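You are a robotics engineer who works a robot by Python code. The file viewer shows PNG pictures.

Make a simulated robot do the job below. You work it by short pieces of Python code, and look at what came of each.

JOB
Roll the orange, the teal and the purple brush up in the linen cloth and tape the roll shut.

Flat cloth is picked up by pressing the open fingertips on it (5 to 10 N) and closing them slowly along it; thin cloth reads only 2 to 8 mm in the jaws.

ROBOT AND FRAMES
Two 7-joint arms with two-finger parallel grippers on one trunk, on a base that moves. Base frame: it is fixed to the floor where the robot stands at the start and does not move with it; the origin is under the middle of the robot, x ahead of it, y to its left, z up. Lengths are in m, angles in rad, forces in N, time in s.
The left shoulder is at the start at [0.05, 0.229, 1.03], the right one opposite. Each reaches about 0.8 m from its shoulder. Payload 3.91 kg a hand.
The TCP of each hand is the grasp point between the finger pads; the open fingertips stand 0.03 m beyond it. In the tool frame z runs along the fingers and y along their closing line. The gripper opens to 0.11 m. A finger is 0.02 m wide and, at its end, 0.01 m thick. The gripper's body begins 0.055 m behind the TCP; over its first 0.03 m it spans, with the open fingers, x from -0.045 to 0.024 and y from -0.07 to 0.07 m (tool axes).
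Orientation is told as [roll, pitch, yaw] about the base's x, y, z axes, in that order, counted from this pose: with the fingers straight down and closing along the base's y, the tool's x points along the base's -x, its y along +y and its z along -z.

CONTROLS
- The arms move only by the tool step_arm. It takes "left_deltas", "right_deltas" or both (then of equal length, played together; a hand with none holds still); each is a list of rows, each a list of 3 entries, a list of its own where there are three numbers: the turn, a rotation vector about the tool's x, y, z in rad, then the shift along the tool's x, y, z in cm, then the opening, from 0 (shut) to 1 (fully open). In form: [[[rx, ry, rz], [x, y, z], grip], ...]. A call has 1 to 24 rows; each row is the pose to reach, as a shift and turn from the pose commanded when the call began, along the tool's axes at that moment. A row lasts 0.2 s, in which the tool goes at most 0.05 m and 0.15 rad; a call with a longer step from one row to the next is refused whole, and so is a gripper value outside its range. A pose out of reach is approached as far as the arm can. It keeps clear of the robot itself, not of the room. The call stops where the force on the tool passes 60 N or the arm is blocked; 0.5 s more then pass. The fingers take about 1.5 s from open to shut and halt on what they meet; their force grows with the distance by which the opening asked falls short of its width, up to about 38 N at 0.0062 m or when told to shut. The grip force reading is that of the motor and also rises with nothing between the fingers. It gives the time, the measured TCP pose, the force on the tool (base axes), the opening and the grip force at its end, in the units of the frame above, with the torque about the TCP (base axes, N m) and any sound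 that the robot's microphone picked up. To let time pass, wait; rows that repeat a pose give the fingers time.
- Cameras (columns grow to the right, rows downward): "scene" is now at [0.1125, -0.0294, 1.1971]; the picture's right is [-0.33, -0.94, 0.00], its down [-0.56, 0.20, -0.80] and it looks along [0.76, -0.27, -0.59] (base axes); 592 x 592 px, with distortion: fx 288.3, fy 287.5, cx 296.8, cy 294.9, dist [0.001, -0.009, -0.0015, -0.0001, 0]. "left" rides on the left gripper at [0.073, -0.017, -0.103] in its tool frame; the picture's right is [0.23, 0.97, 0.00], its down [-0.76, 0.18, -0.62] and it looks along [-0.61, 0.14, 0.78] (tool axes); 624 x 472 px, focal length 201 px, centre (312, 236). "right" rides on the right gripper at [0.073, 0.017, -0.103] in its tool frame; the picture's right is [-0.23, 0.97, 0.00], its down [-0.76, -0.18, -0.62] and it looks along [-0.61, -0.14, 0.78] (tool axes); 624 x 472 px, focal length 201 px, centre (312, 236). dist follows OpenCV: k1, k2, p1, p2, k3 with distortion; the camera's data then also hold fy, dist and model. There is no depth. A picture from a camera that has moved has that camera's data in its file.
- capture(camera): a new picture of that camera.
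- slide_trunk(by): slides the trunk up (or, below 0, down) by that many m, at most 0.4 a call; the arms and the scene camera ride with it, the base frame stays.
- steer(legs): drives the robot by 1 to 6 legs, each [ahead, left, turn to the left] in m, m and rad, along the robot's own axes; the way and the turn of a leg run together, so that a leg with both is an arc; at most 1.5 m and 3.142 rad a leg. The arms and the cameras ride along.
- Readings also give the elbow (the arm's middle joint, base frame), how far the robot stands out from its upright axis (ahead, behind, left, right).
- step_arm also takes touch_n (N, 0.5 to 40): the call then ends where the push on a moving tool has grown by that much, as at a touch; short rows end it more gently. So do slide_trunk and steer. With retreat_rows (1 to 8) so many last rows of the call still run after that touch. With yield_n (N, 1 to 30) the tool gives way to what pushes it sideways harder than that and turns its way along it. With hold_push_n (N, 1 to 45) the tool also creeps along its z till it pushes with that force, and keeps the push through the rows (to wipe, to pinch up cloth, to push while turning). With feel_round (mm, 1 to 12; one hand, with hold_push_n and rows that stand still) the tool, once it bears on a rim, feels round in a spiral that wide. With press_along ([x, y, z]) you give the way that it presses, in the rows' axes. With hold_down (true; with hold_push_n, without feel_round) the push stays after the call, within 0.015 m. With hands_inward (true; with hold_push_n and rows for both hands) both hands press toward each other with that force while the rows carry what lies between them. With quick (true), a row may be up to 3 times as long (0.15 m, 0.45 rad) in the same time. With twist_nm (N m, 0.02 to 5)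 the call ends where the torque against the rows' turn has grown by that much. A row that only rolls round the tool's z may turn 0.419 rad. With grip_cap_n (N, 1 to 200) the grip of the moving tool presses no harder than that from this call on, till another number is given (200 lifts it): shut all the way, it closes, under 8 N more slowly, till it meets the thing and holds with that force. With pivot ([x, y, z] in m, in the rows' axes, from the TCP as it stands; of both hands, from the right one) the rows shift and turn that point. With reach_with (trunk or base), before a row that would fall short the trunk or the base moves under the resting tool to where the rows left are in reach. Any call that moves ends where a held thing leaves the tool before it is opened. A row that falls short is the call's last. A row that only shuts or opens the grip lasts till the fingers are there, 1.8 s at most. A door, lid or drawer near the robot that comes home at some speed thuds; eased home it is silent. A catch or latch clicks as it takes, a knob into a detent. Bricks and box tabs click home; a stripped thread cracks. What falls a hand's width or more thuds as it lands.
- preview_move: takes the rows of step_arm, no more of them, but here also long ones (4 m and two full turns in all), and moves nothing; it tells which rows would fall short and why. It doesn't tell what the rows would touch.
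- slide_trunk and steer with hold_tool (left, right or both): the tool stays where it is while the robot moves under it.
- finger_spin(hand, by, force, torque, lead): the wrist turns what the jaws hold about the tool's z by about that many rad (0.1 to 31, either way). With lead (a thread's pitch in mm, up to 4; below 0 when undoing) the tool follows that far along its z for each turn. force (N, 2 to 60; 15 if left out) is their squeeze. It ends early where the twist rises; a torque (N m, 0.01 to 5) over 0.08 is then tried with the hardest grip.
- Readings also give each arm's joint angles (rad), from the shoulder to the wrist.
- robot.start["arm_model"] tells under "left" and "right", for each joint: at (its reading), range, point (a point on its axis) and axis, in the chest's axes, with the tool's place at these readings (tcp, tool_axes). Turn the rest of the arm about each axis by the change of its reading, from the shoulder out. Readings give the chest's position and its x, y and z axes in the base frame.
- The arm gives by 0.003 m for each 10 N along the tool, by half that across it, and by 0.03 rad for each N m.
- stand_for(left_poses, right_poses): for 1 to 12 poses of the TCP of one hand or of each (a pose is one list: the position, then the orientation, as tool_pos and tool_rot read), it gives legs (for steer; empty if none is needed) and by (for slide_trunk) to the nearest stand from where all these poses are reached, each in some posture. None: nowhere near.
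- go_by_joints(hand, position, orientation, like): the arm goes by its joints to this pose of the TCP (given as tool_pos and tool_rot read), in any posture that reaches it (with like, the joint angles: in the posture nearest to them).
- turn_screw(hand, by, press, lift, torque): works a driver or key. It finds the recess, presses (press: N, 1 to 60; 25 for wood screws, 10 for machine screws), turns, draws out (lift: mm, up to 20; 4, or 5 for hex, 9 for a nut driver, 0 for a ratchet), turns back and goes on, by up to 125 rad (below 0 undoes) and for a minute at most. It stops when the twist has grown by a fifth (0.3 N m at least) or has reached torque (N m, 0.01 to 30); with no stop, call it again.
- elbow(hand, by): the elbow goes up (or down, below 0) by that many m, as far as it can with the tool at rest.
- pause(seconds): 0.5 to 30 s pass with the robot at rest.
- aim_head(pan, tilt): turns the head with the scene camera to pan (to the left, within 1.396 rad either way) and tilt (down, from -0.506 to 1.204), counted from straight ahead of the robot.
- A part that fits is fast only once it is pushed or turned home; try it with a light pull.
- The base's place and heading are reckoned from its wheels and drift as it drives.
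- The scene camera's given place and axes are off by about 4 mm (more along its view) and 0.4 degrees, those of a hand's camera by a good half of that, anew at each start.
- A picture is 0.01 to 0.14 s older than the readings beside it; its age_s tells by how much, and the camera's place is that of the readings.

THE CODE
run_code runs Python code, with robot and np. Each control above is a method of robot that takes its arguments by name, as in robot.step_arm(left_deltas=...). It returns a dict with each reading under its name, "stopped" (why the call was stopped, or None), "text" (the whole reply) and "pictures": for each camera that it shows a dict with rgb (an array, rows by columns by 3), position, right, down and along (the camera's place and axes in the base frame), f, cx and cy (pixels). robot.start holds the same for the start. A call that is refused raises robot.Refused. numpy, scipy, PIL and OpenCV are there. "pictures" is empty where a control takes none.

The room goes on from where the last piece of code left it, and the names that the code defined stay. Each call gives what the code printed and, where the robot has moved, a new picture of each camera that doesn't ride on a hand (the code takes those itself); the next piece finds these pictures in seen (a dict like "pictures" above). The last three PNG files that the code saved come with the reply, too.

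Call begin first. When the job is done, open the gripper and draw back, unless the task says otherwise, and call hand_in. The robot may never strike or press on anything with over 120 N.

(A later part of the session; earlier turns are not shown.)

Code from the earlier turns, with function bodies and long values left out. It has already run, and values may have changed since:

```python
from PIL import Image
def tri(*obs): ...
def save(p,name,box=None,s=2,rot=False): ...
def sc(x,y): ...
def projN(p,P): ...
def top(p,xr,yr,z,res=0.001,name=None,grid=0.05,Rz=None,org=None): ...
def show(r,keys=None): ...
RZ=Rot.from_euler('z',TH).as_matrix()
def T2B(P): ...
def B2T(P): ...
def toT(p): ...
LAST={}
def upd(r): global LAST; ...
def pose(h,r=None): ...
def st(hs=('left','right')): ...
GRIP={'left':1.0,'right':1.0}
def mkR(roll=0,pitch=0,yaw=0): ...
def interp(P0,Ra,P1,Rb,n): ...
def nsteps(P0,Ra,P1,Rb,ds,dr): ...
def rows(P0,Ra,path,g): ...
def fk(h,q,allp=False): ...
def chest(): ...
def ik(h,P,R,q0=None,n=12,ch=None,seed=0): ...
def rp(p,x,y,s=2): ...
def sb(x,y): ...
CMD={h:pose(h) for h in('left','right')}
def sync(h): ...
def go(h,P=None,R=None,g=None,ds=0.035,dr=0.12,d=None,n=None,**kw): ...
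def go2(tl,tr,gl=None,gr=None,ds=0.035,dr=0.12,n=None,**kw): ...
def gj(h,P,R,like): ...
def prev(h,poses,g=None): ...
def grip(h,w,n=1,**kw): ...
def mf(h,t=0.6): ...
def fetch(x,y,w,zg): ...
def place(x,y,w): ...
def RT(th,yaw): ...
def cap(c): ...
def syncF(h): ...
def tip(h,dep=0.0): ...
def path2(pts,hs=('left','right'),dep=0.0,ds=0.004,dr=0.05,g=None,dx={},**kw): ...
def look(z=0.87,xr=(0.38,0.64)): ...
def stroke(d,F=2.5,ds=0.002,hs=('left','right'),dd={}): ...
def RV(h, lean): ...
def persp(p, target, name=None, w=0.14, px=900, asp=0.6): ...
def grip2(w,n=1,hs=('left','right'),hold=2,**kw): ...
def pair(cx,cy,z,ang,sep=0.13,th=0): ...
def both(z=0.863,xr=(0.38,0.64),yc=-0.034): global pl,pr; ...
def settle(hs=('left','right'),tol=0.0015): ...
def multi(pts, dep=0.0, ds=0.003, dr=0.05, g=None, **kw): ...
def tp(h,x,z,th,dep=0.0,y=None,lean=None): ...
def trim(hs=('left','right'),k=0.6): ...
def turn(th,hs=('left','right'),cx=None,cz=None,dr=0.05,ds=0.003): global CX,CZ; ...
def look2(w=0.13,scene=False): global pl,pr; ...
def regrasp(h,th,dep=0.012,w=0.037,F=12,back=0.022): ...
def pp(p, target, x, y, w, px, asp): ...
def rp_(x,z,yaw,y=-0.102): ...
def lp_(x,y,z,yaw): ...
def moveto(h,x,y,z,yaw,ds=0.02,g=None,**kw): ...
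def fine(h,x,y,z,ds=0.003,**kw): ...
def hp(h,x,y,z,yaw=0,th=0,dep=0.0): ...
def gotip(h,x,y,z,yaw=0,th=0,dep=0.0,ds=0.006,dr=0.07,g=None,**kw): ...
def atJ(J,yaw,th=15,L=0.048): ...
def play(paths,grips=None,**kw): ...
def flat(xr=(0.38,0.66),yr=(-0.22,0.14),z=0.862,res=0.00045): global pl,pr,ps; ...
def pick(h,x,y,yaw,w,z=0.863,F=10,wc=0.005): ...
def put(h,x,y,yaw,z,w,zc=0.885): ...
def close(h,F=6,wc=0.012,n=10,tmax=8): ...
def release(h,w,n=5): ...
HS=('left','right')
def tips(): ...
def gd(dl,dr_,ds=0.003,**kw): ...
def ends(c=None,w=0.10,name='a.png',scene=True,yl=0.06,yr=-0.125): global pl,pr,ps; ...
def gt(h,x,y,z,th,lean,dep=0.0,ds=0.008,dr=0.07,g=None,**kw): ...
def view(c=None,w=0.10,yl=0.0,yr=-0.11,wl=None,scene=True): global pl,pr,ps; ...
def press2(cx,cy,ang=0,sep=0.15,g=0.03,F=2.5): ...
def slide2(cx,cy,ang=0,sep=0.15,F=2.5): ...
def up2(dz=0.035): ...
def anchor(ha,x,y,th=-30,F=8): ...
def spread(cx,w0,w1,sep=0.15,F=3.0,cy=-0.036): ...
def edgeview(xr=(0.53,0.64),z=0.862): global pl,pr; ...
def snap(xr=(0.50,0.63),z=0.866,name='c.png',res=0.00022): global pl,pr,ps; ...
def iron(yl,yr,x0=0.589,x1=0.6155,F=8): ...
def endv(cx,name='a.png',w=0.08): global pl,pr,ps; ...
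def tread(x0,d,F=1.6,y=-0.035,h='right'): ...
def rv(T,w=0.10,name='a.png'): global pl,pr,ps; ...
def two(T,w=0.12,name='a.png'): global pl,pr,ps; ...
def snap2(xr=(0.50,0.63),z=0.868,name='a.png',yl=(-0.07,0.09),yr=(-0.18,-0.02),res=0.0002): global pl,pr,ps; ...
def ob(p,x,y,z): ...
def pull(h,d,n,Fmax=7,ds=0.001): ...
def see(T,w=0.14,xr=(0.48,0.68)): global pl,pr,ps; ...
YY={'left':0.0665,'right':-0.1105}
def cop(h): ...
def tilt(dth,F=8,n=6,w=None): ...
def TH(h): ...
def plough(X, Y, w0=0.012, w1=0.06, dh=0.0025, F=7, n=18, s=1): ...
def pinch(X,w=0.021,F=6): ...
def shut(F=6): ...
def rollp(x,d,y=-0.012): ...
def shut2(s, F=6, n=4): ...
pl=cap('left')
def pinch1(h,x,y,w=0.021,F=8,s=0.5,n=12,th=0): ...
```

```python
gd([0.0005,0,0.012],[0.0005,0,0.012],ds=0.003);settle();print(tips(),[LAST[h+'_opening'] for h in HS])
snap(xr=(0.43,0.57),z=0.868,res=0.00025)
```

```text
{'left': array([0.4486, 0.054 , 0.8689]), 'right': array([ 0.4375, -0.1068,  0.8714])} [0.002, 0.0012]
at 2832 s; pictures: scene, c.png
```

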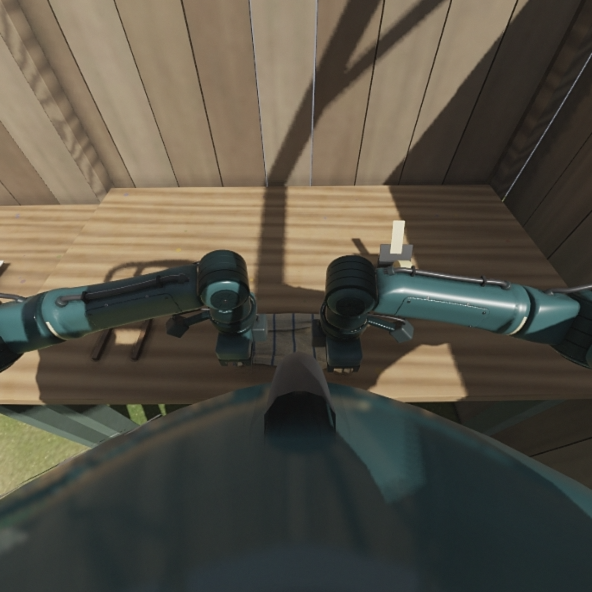

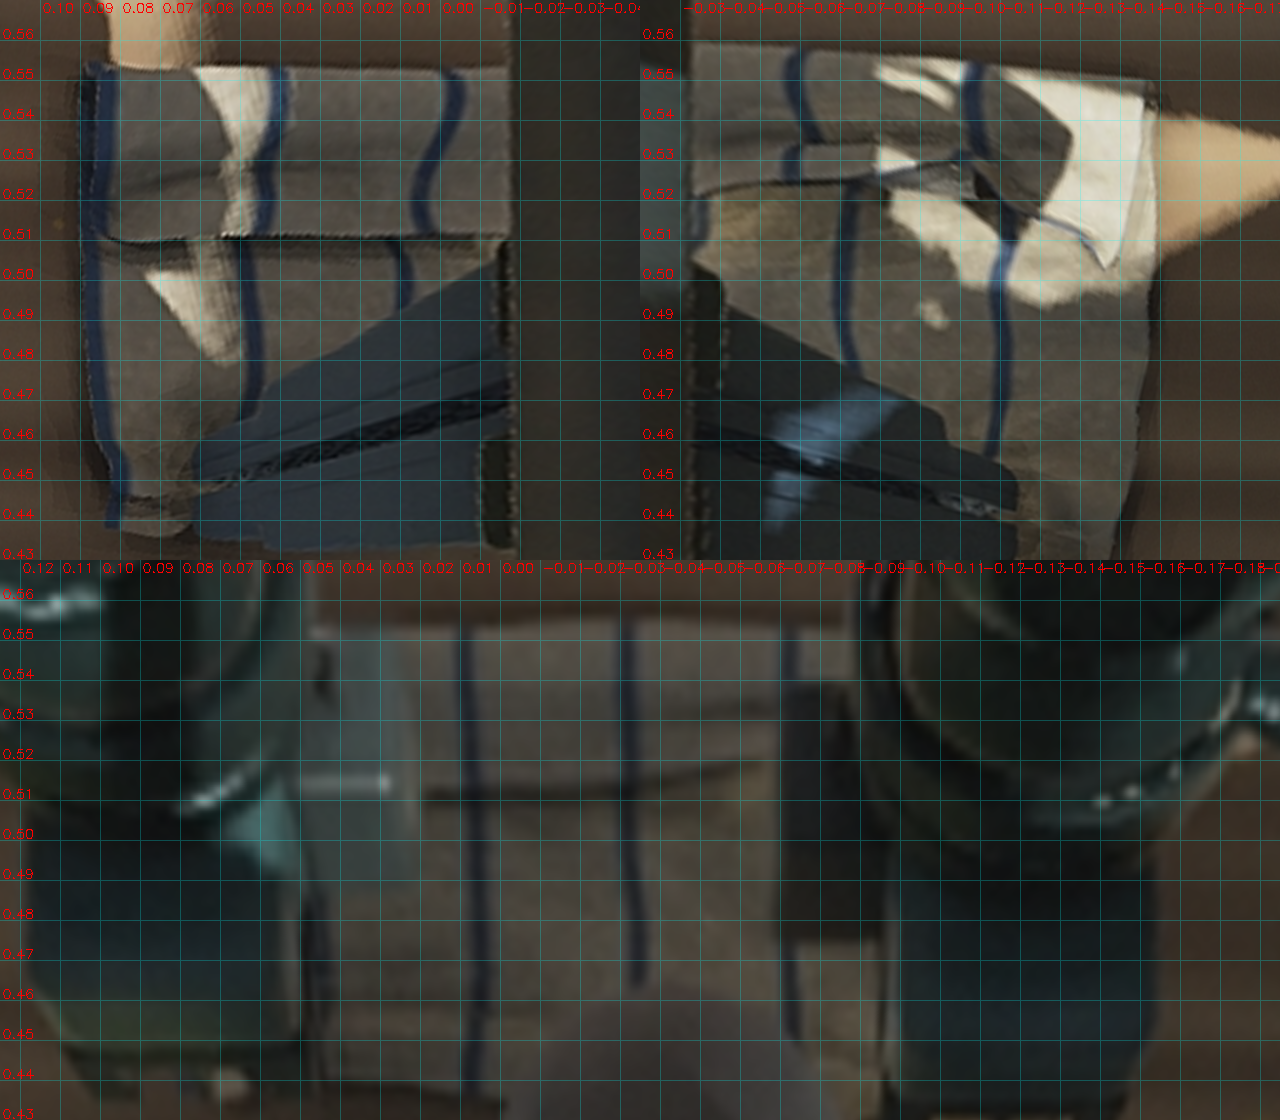

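```python
def invol(C,L,phi):
    # C: list of (x,z,R,phi_end) circles wrapped clockwise from the near-bottom; phi=0: string heads to -x, 90: up, 180: +x
    s=0;p0=0;prev_=None
    for (x,z,R,pe) in C:
        c=np.array([x,z]);nrm=lambda a:np.array([-np.sin(a),-np.cos(a)])
        if prev_ is not None: s+=np.linalg.norm(c+R*nrm(np.radians(p0))-prev_)
        a=np.radians(min(phi,pe));s+=R*(a-np.radians(p0));q=c+R*nrm(a)
        if phi<=pe: break
        p0=pe;prev_=q
    a=np.radians(phi);return q+(L-s)*np.array([-np.cos(a),np.sin(a)])
def runinv(XT,LL,C,phis,ths,ds=0.004,hs=('left','right')):
    paths={h:[] for h in hs};cur={h:CMD[h] for h in hs};o=np.array([0,0,0.03])
    for phi,th in zip(phis,ths):
        T={}
        for h in hs:
            q=invol(C,LL[h],phi);T[h]=tp(h,XT[h]+q[0],q[1],th)
        n=max(nsteps(cur[h][0]+cur[h][1]@o,cur[h][1],T[h][0]+T[h][1]@o,T[h][1],ds,0.04) for h in hs)
        for h in hs:
            paths[h]+=[(P-R@o,R) for P,R in interp(cur[h][0]+cur[h][1]@o,cur[h][1],T[h][0]+T[h][1]@o,T[h][1],n)];cur[h]=T[h]
    return play(paths)
C2=[(0,0.8675,0.0065,122),(0.0055,0.875,0.0075,235),(0.012,0.866,0.007,360)]
XT={'left':0.533,'right':0.530};LL={'left':0.0865,'right':0.094}
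for p in (10,30,60,90,120,150,180,190): print(p,invol(C2,0.09,p).round(4))
runinv(XT,LL,C2,[12,24,36,48,60,72,84,96,108],[0,0,0,0,0,0,2,5,8]);settle()
print(tips(),[LAST[h+'_opening'] for h in HS])
ends(c=(0.54,0.875),w=0.09,scene=False,yl=0.075,yr=-0.125)
```

```text
10 [-0.0886  0.8765]
30 [-0.0782  0.9052]
60 [-0.0472  0.9363]
90 [-0.0065  0.9473]
120 [0.0326 0.9369]
150 [0.0565 0.9131]
180 [0.0648 0.8825]
190 [0.0639 0.8723]
{'left': array([0.5482, 0.0537, 0.9391]), 'right': array([ 0.5511, -0.1054,  0.9452])} [0.002, 0.0012]
at 2842 s; pictures: scene, a.png
```

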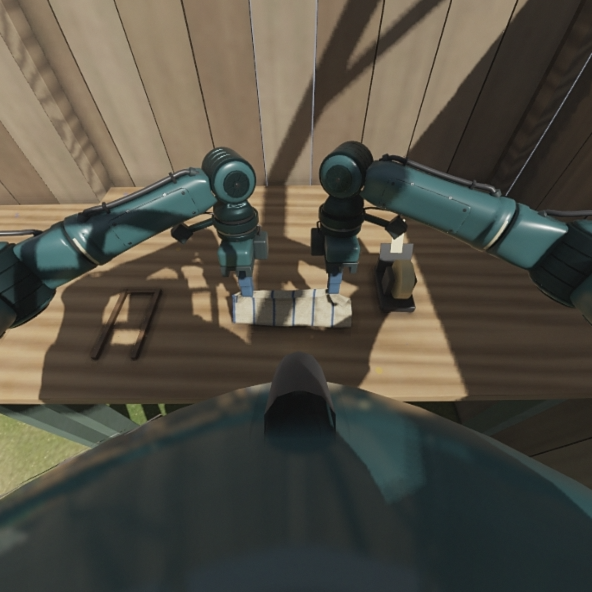

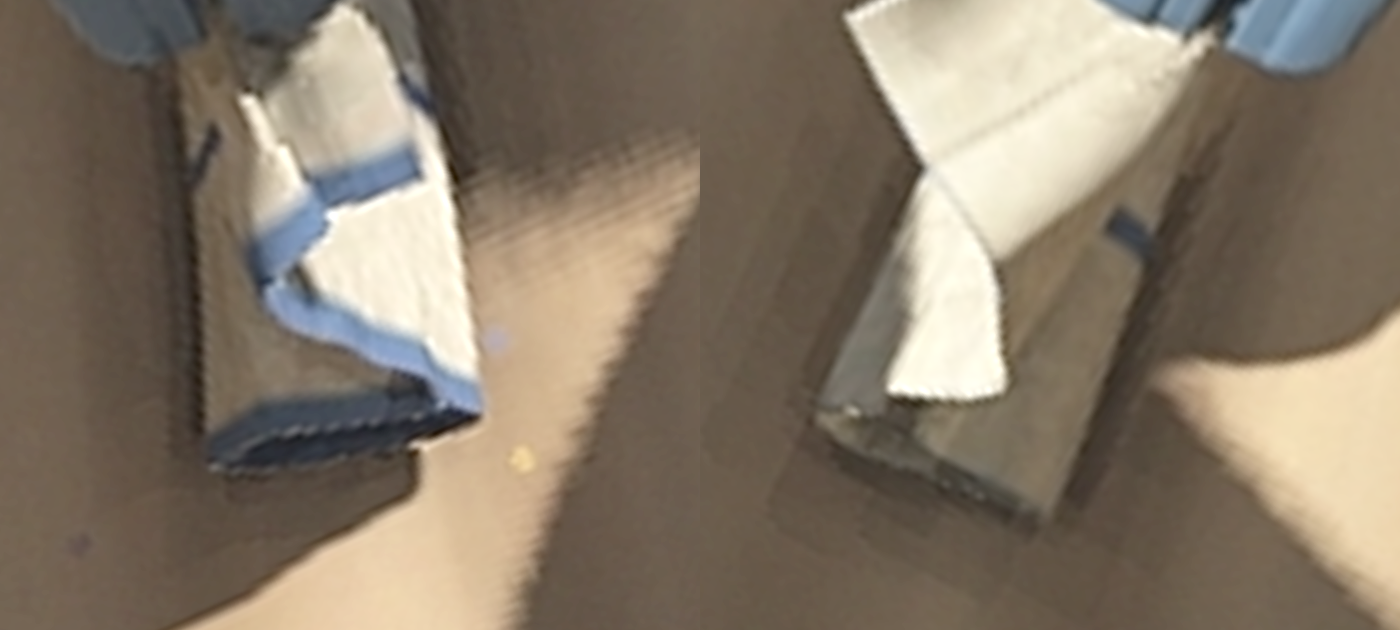

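```python
runinv(XT,LL,C2,[120,132,144,156,168,180,187],[12,16,20,24,27,28,28],ds=0.003);settle()
print(tips(),[LAST[h+'_opening'] for h in HS],[mf(h) for h in HS])
ends(c=(0.56,0.872),w=0.11,scene=True,yl=0.075,yr=-0.125)
```

```text
{'left': array([0.595 , 0.0549, 0.8743]), 'right': array([ 0.5979, -0.1065,  0.8729])} [0.002, 0.0012] [array([ 0.02, -0.15, -0.04]), array([-0.02,  0.31,  0.03])]
at 2855 s; pictures: scene, a.png, b.png
```

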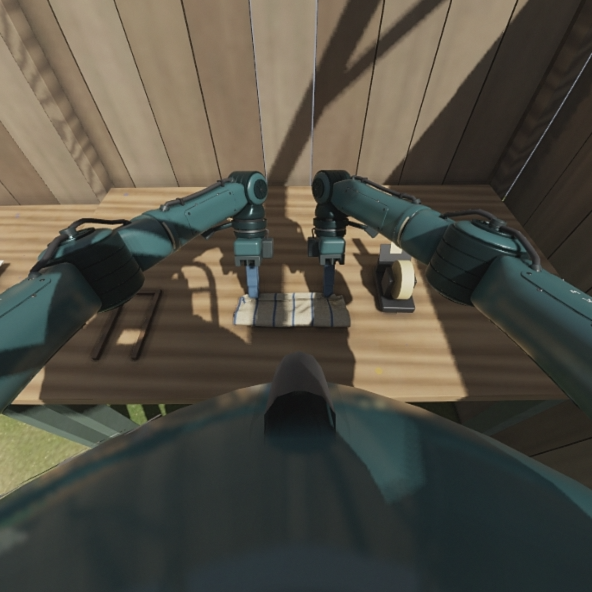

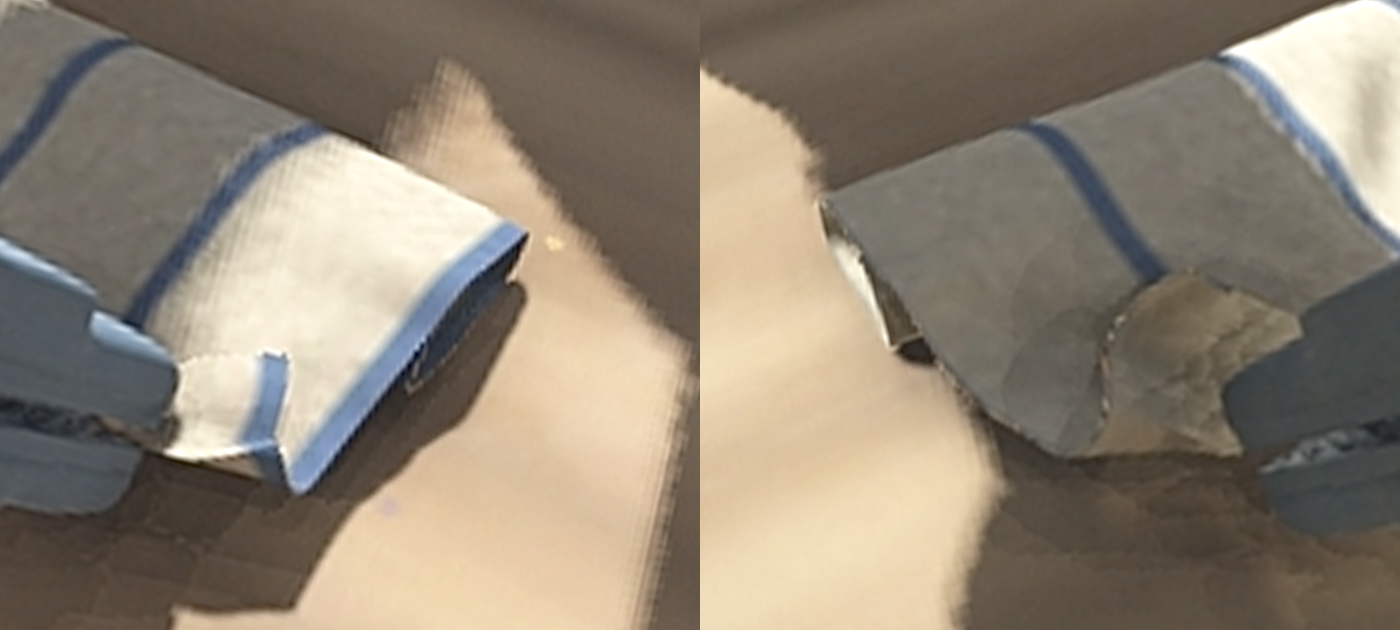

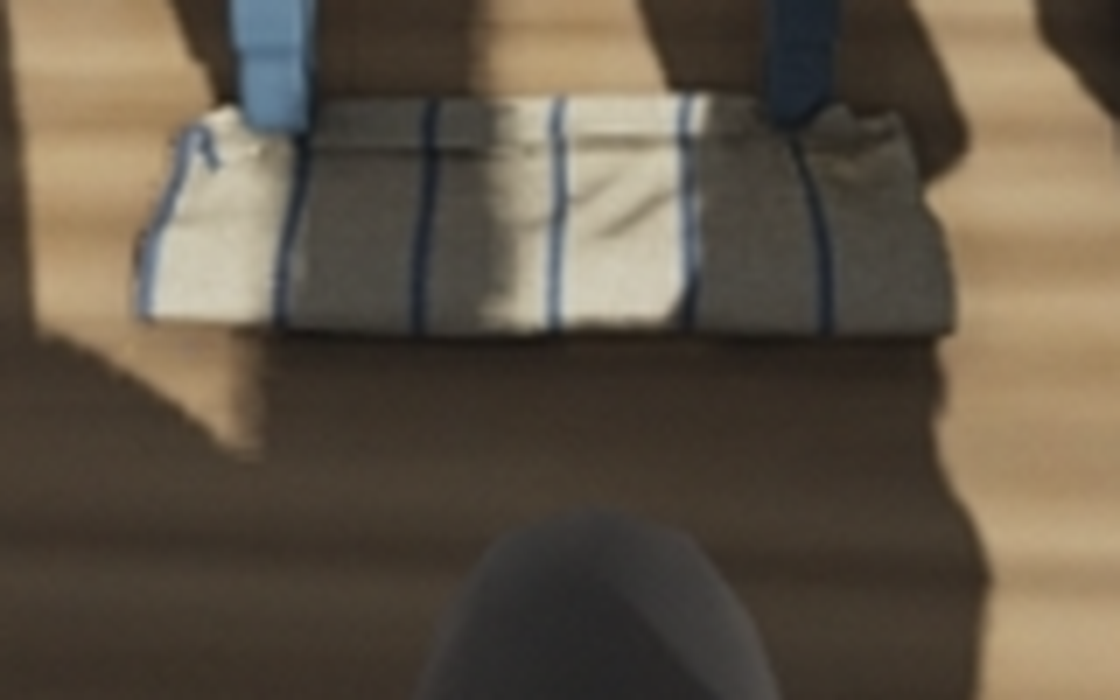

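```python
gd([0.004,0,-0.002],[0.004,0,-0.001],ds=0.001);settle()
for h in HS: GRIP[h]=0.001/0.11
grip2(0.012,n=2,hold=3);settle()
a=tips()
go2(tp('left',0.612,0.8705,18),tp('right',0.615,0.8705,18),ds=0.002,dr=0.03)
go2(tp('left',0.628,0.868,12),tp('right',0.631,0.868,12),ds=0.002,dr=0.03);print(tips())
up2(0.04)
gt('right',0.56,-0.13,0.925,0,15,g=0.09,ds=0.015);gt('left',0.56,0.085,0.915,0,45,g=0.09);settle()
ends(c=(0.56,0.872),w=0.11,scene=False,yl=0.075,yr=-0.13)
snap(xr=(0.50,0.63),z=0.868,res=0.00024)
```

```text
{'left': array([0.6279, 0.0551, 0.8673]), 'right': array([ 0.6318, -0.1062,  0.8674])}
at 2872 s; pictures: scene, a.png, c.png
```

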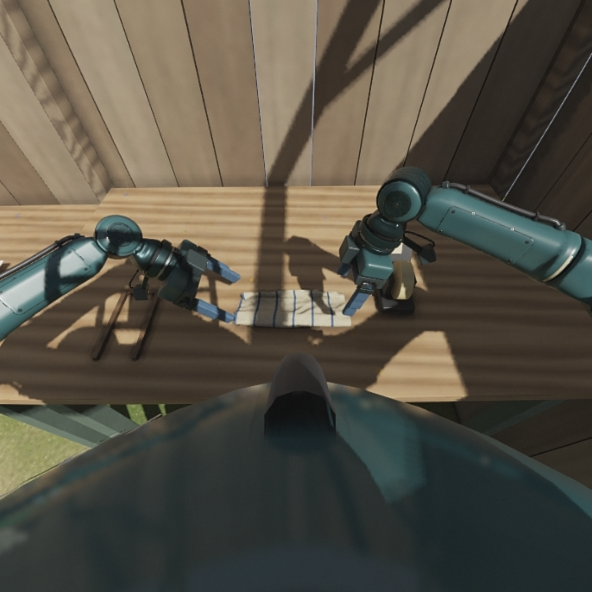

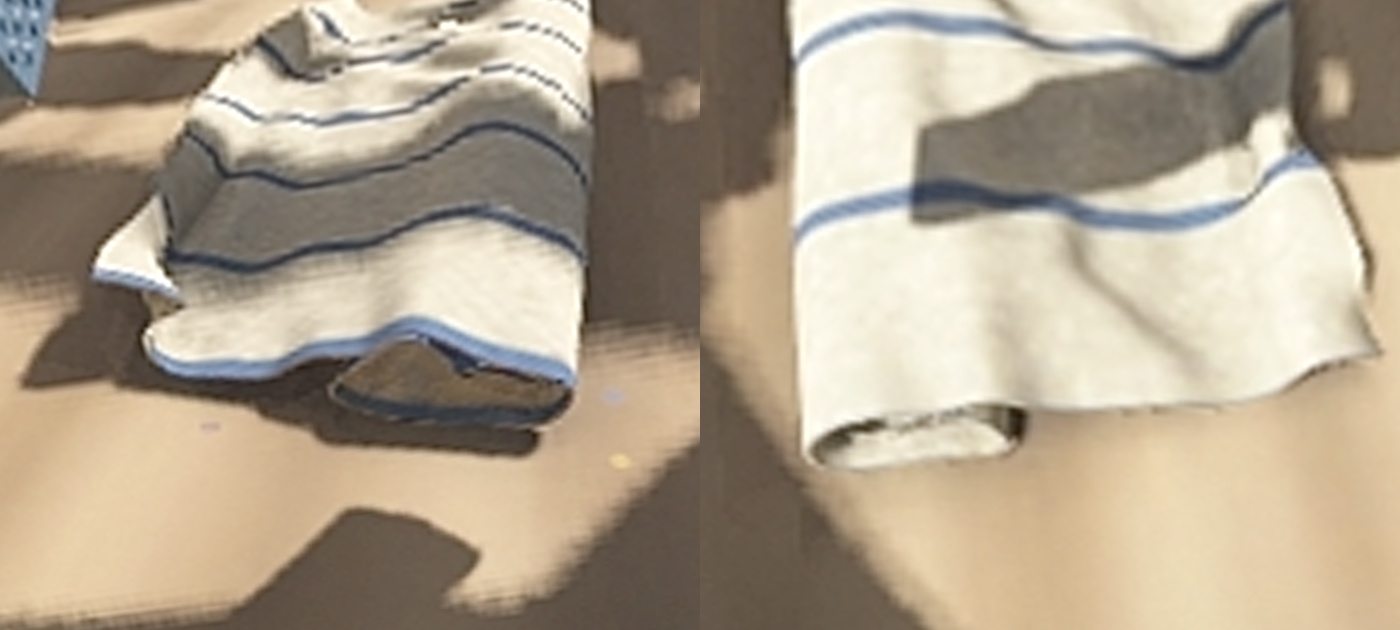

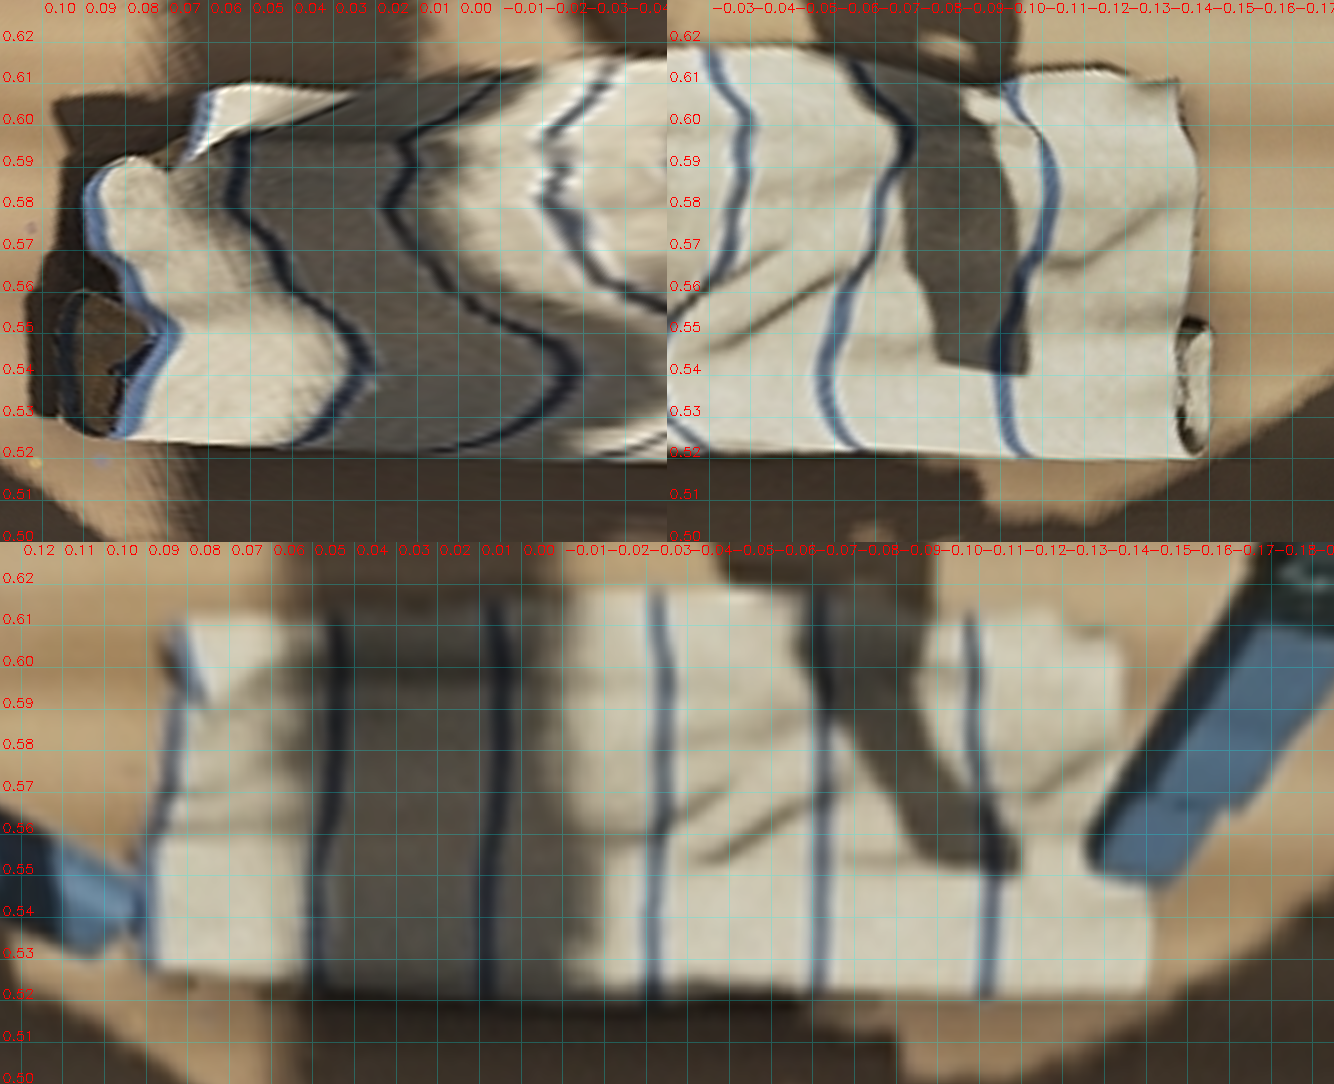

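```python
gt('left',0.57,0.07,0.925,0,0,g=0.01,ds=0.012);gt('right',0.57,-0.115,0.925,0,0,g=0.01,ds=0.012)
plough({'left':0.5655,'right':0.567},{'left':0.066,'right':-0.115},w0=0.003,w1=0.052,dh=0.001,F=5,n=15)
plough({'left':0.567,'right':0.567},{'left':0.035,'right':-0.085},w0=0.003,w1=0.052,dh=0.001,F=5,n=15)
gt('right',0.575,-0.13,0.925,0,10,g=0.09,ds=0.015);gt('left',0.57,0.085,0.915,0,45,g=0.09);settle()
ends(c=(0.565,0.872),w=0.12,scene=False,yl=0.075,yr=-0.13)
snap(xr=(0.51,0.64),z=0.864,res=0.00024)
```

```text
{'left': (array([0.6013, 0.0647, 0.8618]), (array([-2.1,  0.1,  5.8]), array([ 0.074,  0.239, -0.02 ]), np.float64(-0.0309))), 'right': (array([ 0.604 , -0.1158,  0.8624]), (array([-1. , -0.1,  4.2]), array([-0.014,  0.171,  0.   ]), np.float64(-0.0337)))}
{'left': (array([0.6027, 0.0344, 0.8608]), (array([-1.3,  0.3,  4.4]), array([ 0.027,  0.169, -0.01 ]), np.float64(-0.03))), 'right': (array([ 0.6016, -0.0853,  0.8606]), (array([-1.4,  0. ,  6.1]), array([ 0.019,  0.208, -0.04 ]), np.float64(-0.0274)))}
at 2905 s; pictures: scene, a.png, c.png
```

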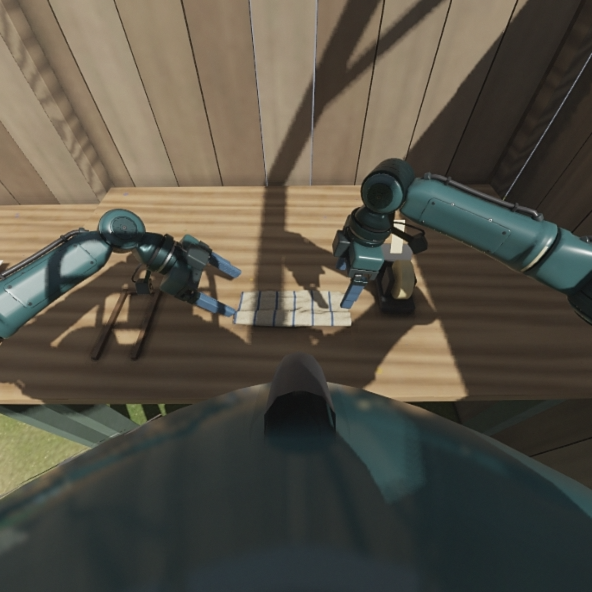

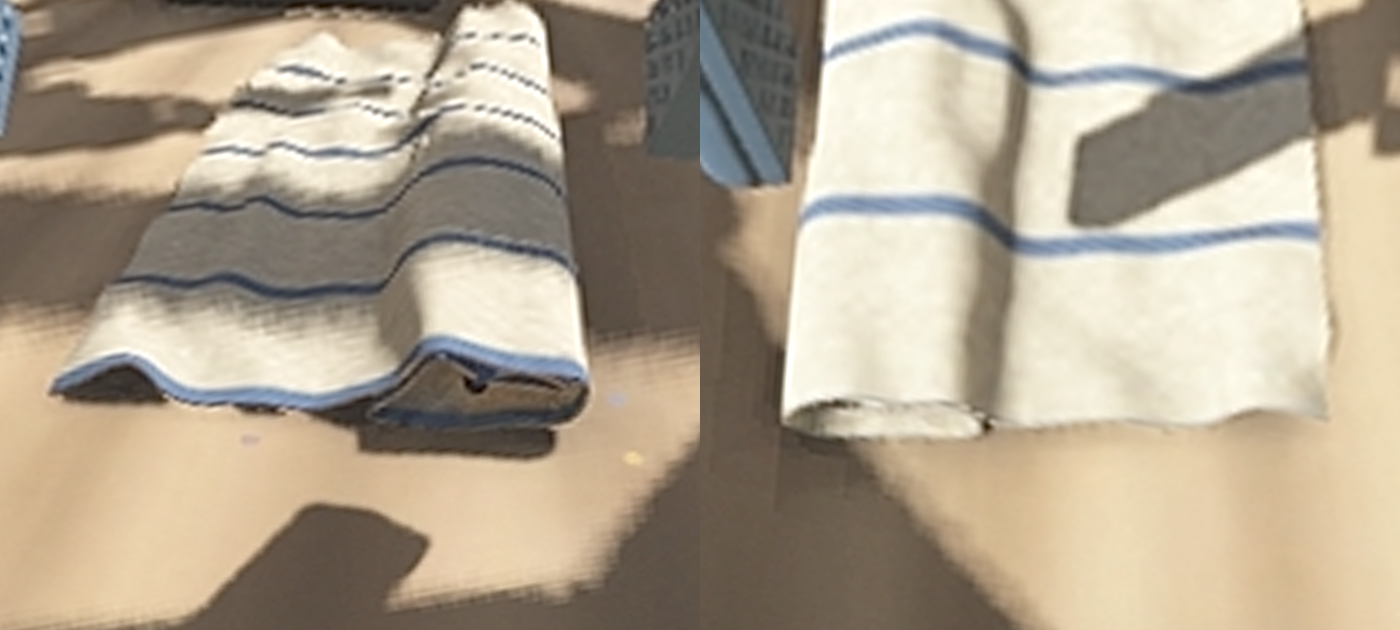

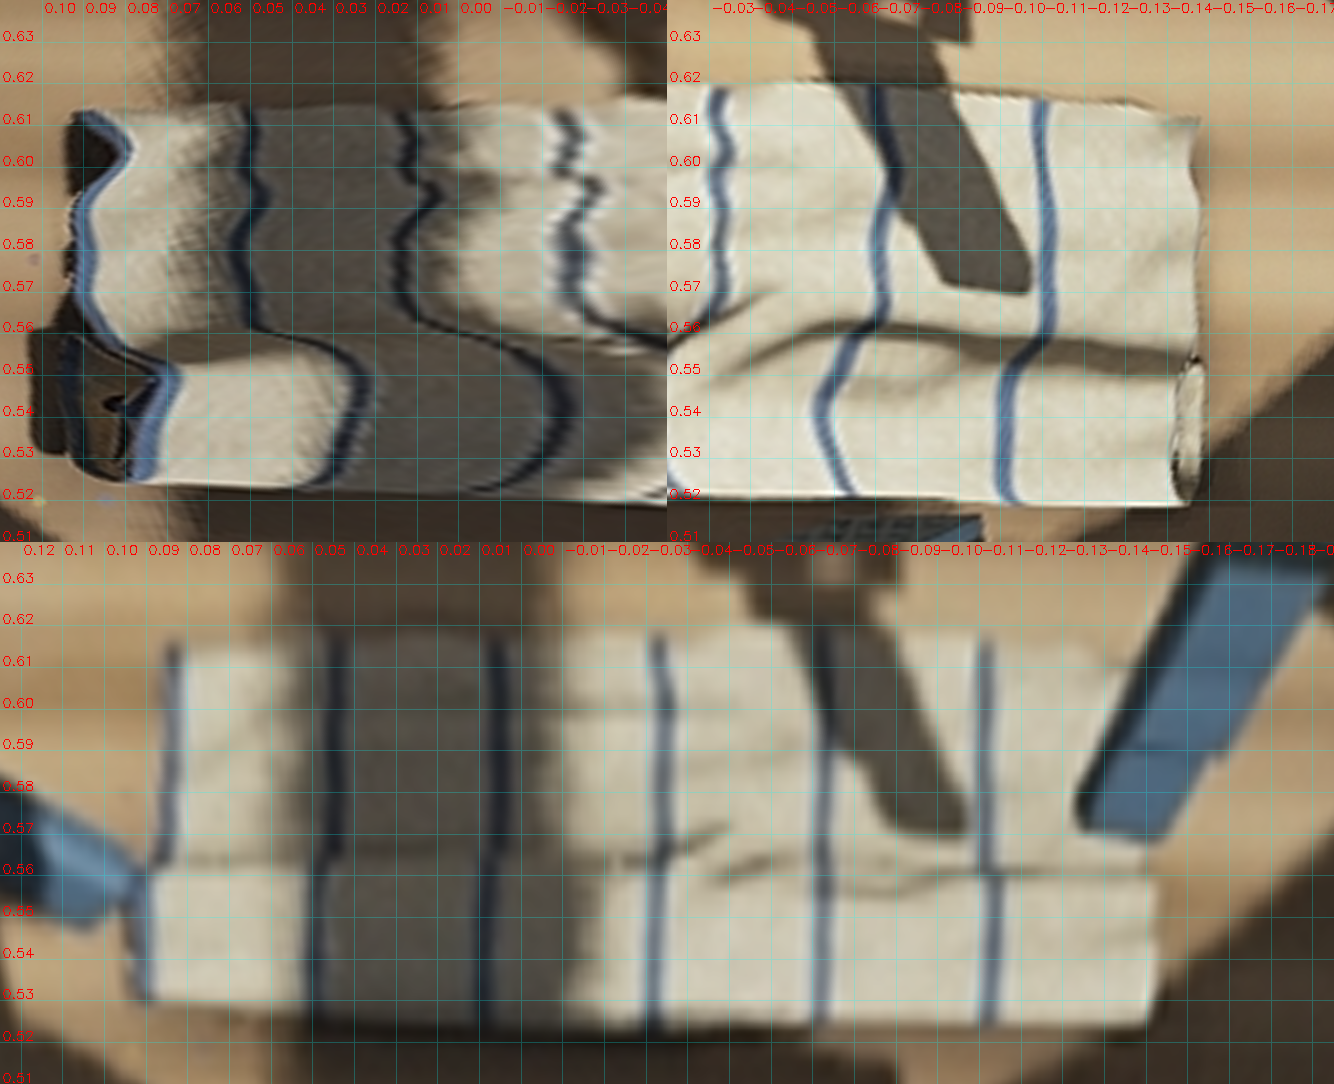

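```python
def crease(X,Y,w=0.021,F=8,s=-0.6,n=12,wait=2):
    for h in HS: YY[h]=Y[h]
    pinch(X,w=w,F=F)
    W={h:LAST[h+'_opening'] for h in HS}
    P={h:[(CMD[h][0]+[s*(W[h]-0.002)/2*min(1,(k+1)/n),0,0],CMD[h][1]) for k in range(n+5)] for h in HS}
    G={h:[W[h]/0.11*max(0,1-(k+1)/n) for k in range(n+5)] for h in HS}
    play(P,G,hold_push_n=F,grip_cap_n=200)
    for h in HS: syncF(h)
    upd(robot.pause(seconds=wait));print(tips(),[(LAST[h+'_opening'],LAST[h+'_gripper_force']) for h in HS])
    gd([0,0,0.004],[0,0,0.004],ds=0.002)
    for h in HS: GRIP[h]=0.001/0.11
    grip2(0.008,n=1,hold=2);settle();up2(0.03)
gt('left',0.59,0.07,0.925,0,0,g=0.03,ds=0.012);gt('right',0.59,-0.11,0.925,0,0,g=0.03,ds=0.012)
crease({'left':0.601,'right':0.600},{'left':0.046,'right':-0.102})
gt('right',0.575,-0.13,0.925,0,10,g=0.09,ds=0.015);gt('left',0.57,0.085,0.915,0,45,g=0.09);settle()
ends(c=(0.565,0.872),w=0.12,scene=False,yl=0.075,yr=-0.13)
snap(xr=(0.51,0.64),z=0.864,res=0.00024)
```

```text
{'left': array([0.6   , 0.0446, 0.86  ]), 'right': array([ 0.598 , -0.1027,  0.8616])} [0.0212, 0.0211]
{'left': array([0.5956, 0.0454, 0.8617]), 'right': array([ 0.5925, -0.1027,  0.8612])} [(0.0013, 37.9), (0.0016, 38.1)]
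at 2931 s; pictures: scene, a.png, c.png
```

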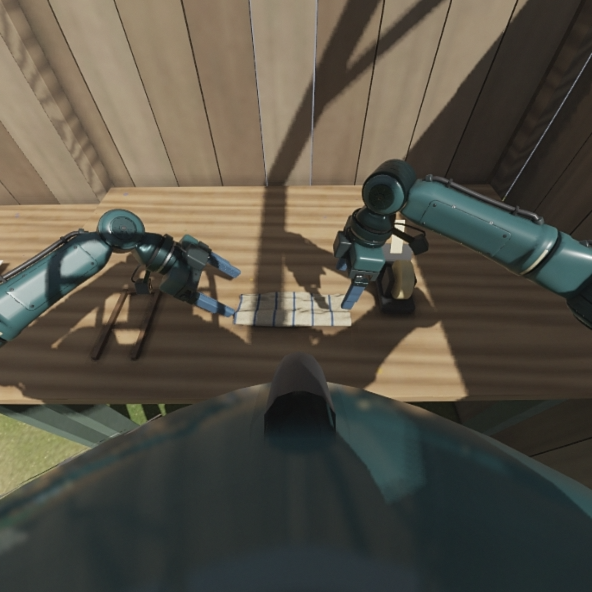

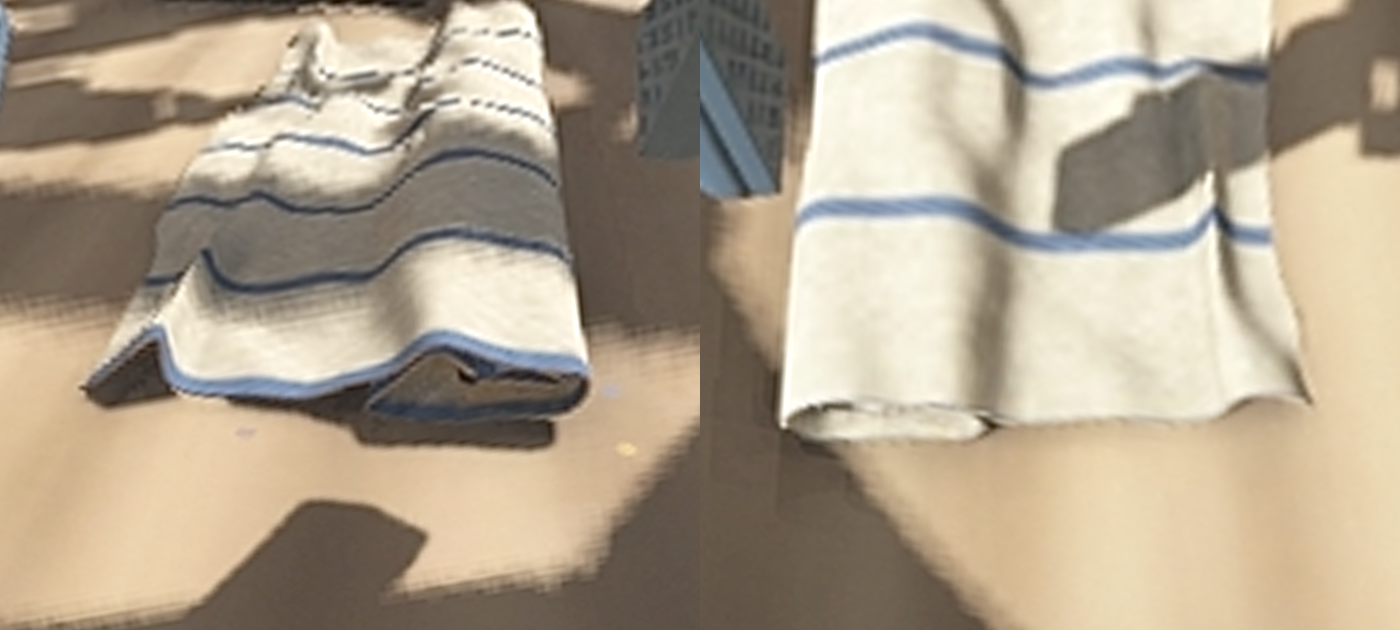

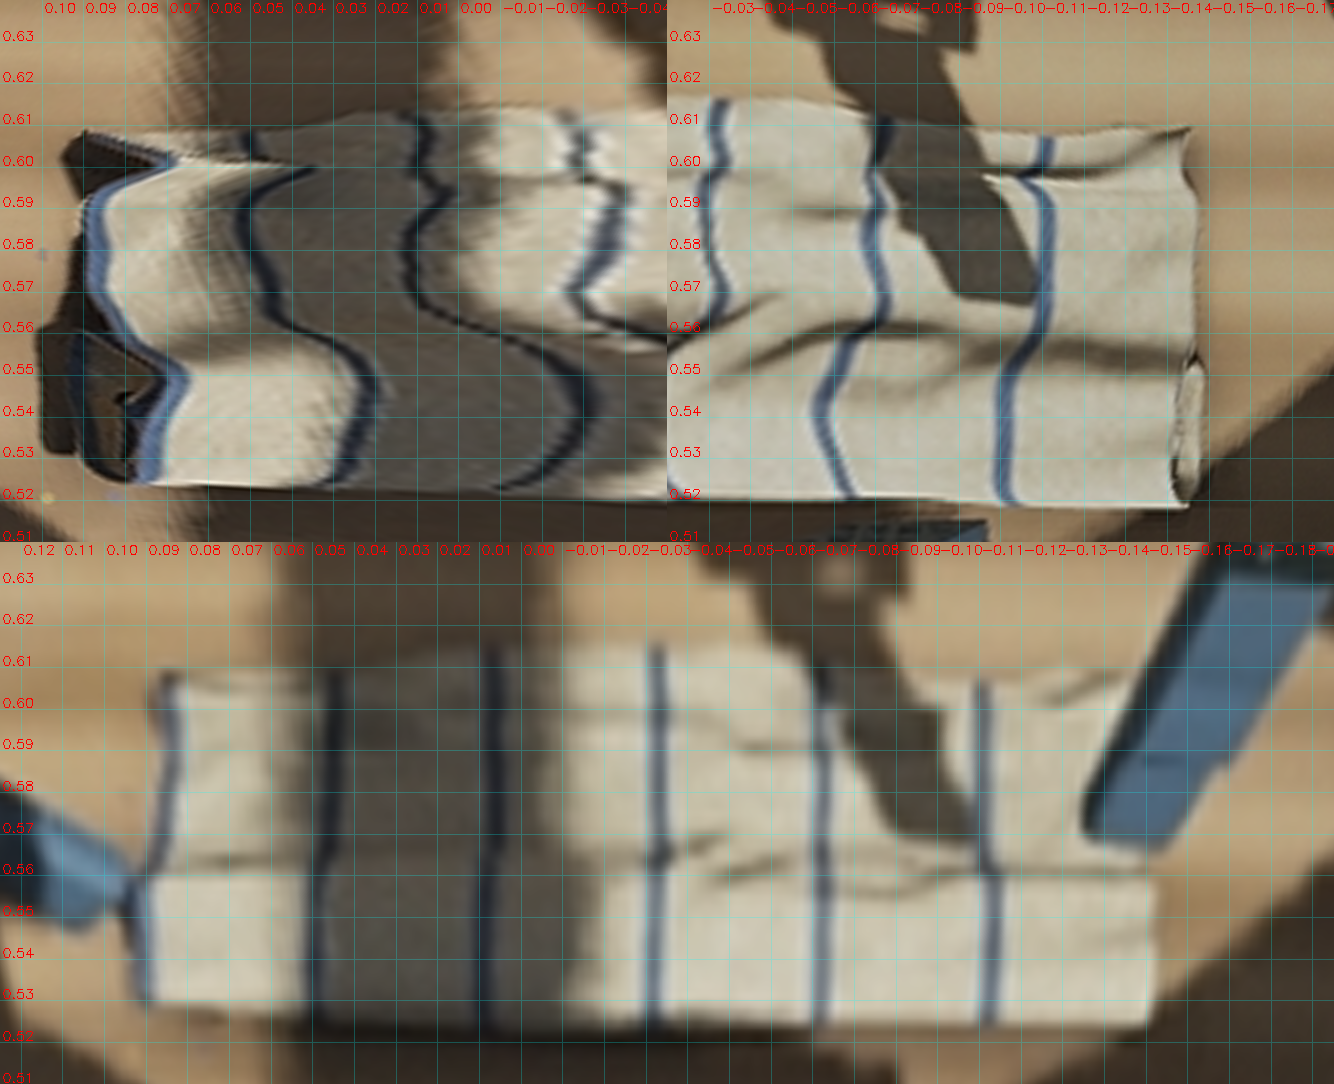

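```python
def crease1(h,x,y):
    gt(h,x,y,0.895,0,0,g=0.021,ds=0.012)
    pinch1(h,x,y,s=-0.6)
    play({h:[CMD[h]]*2},{h:0.0},grip_cap_n=200);upd(robot.pause(seconds=1.5))
    go(h,d=[0,0,0.004],ds=0.002);GRIP[h]=0.001/0.11;grip(h,0.008,n=1);settle([h]);go(h,d=[0,0,0.03],ds=0.008);sync(h)
gt('right',0.52,-0.15,0.94,0,0,g=0.03,ds=0.015);gt('left',0.59,0.07,0.925,0,0,g=0.021,ds=0.012)
crease1('left',0.5995,-0.002)
gt('left',0.57,0.10,0.93,0,0,g=0.09,ds=0.015)
crease1('right',0.6,-0.052)
gt('right',0.555,-0.13,0.925,0,10,g=0.09,ds=0.015);gt('left',0.56,0.085,0.915,0,45,g=0.09);settle()
ends(c=(0.565,0.872),w=0.12,scene=False,yl=0.075,yr=-0.13)
snap(xr=(0.51,0.64),z=0.864,res=0.00024)
```

```text
[ 0.5998 -0.0022  0.8609] (array([1.3, 0.9, 8.3]), array([0.029, 0.006, 0.01 ]), np.float64(-0.0054))
[ 0.5947 -0.0019  0.8621] 0.0019 19.3
[ 0.6014 -0.0504  0.8615] (array([-1.7, -0.6,  8.3]), array([-0.037,  0.033, -0.02 ]), np.float64(0.002))
[ 0.5972 -0.0509  0.8619] 0.0019 18.3
at 2987 s; pictures: scene, a.png, c.png
```

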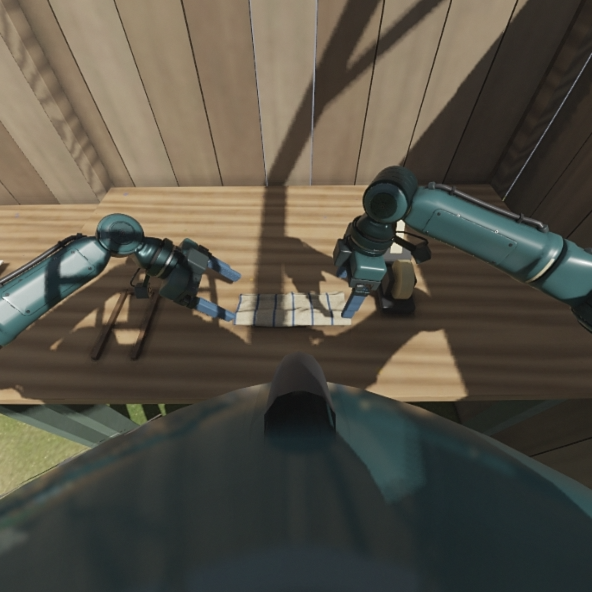

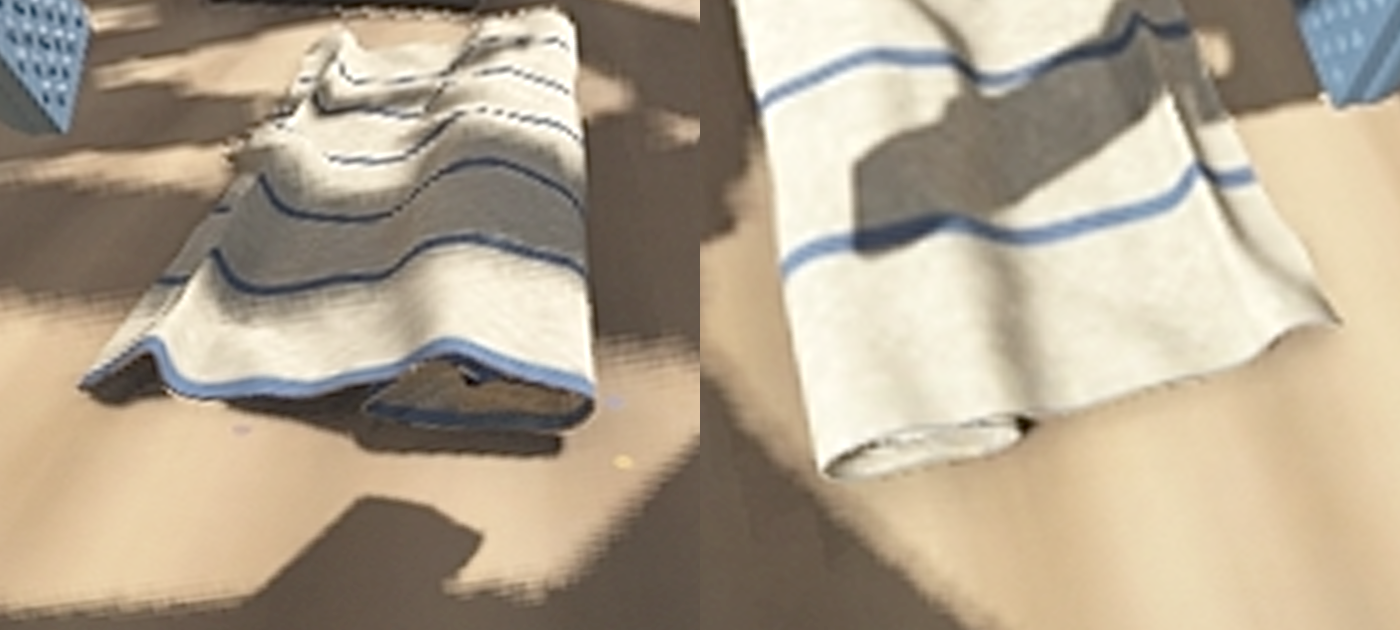

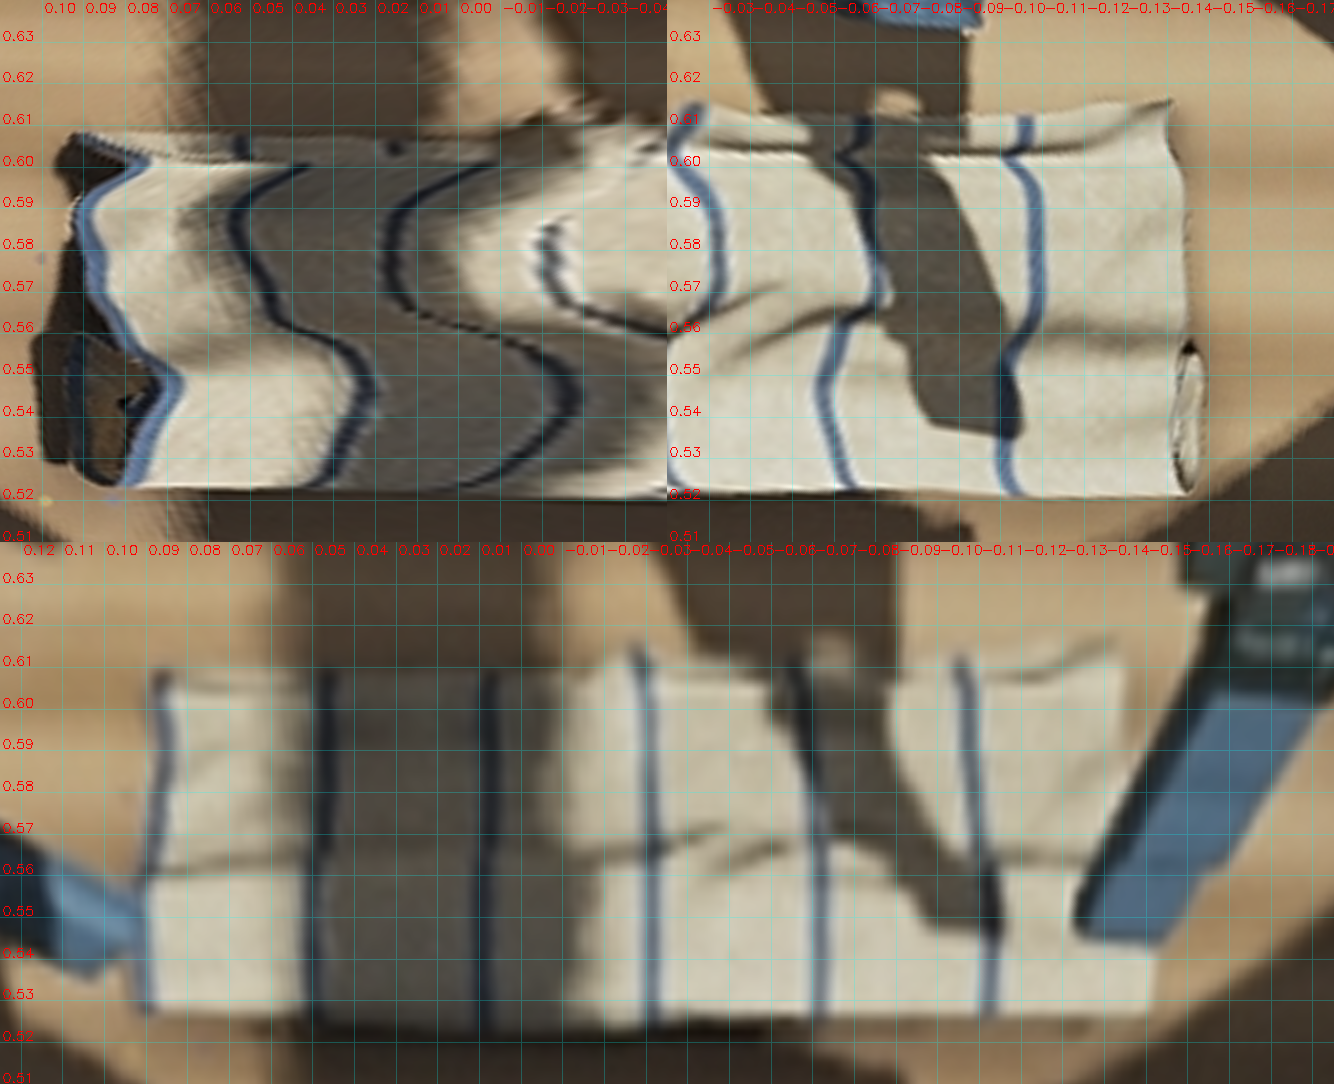

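```python
gt('right',0.535,-0.155,0.925,0,15,g=0.09,ds=0.012)
gt('left',0.543,0.03,0.92,0,0,g=0.052,ds=0.012)
moveto('left',0.543,-0.035,0.895,0,g=0.052,ds=0.012,grip_cap_n=200);settle();trim(['left'],0.7)
fine('left',0.543,-0.035,0.871);fine('left',0.543,-0.035,0.8652,ds=0.0015);settle(['left']);print(tip('left'),mf('left'))
ims=[]
for w in (0.042,0.036,0.0325,0.029):
    grip('left',w,n=1,grip_cap_n=4);upd(robot.pause(seconds=1.0));print(w,LAST['left_opening'],LAST['left_gripper_force'],(RZ.T@LAST['left_force']).round(1))
    pr=cap('right');ims.append(persp(pr,[0.542,-0.115,0.87],w=0.09,px=700,asp=0.85))
Image.fromarray(np.vstack([np.hstack(ims[:2]),np.hstack(ims[2:])])).save('a.png')
```

```text
[ 0.5423 -0.0342  0.8645] [-0.12  0.12  0.12]
0.042 0.0425 0.1 [0.8 0.5 0.5]
0.036 0.0356 0.0 [-0.2 -0.2  0.6]
0.0325 0.0325 0.6 [-0.8  0.3  1.2]
0.029 0.0292 0.0 [0.5 0.3 0.5]
at 3006 s; pictures: scene, a.png
```

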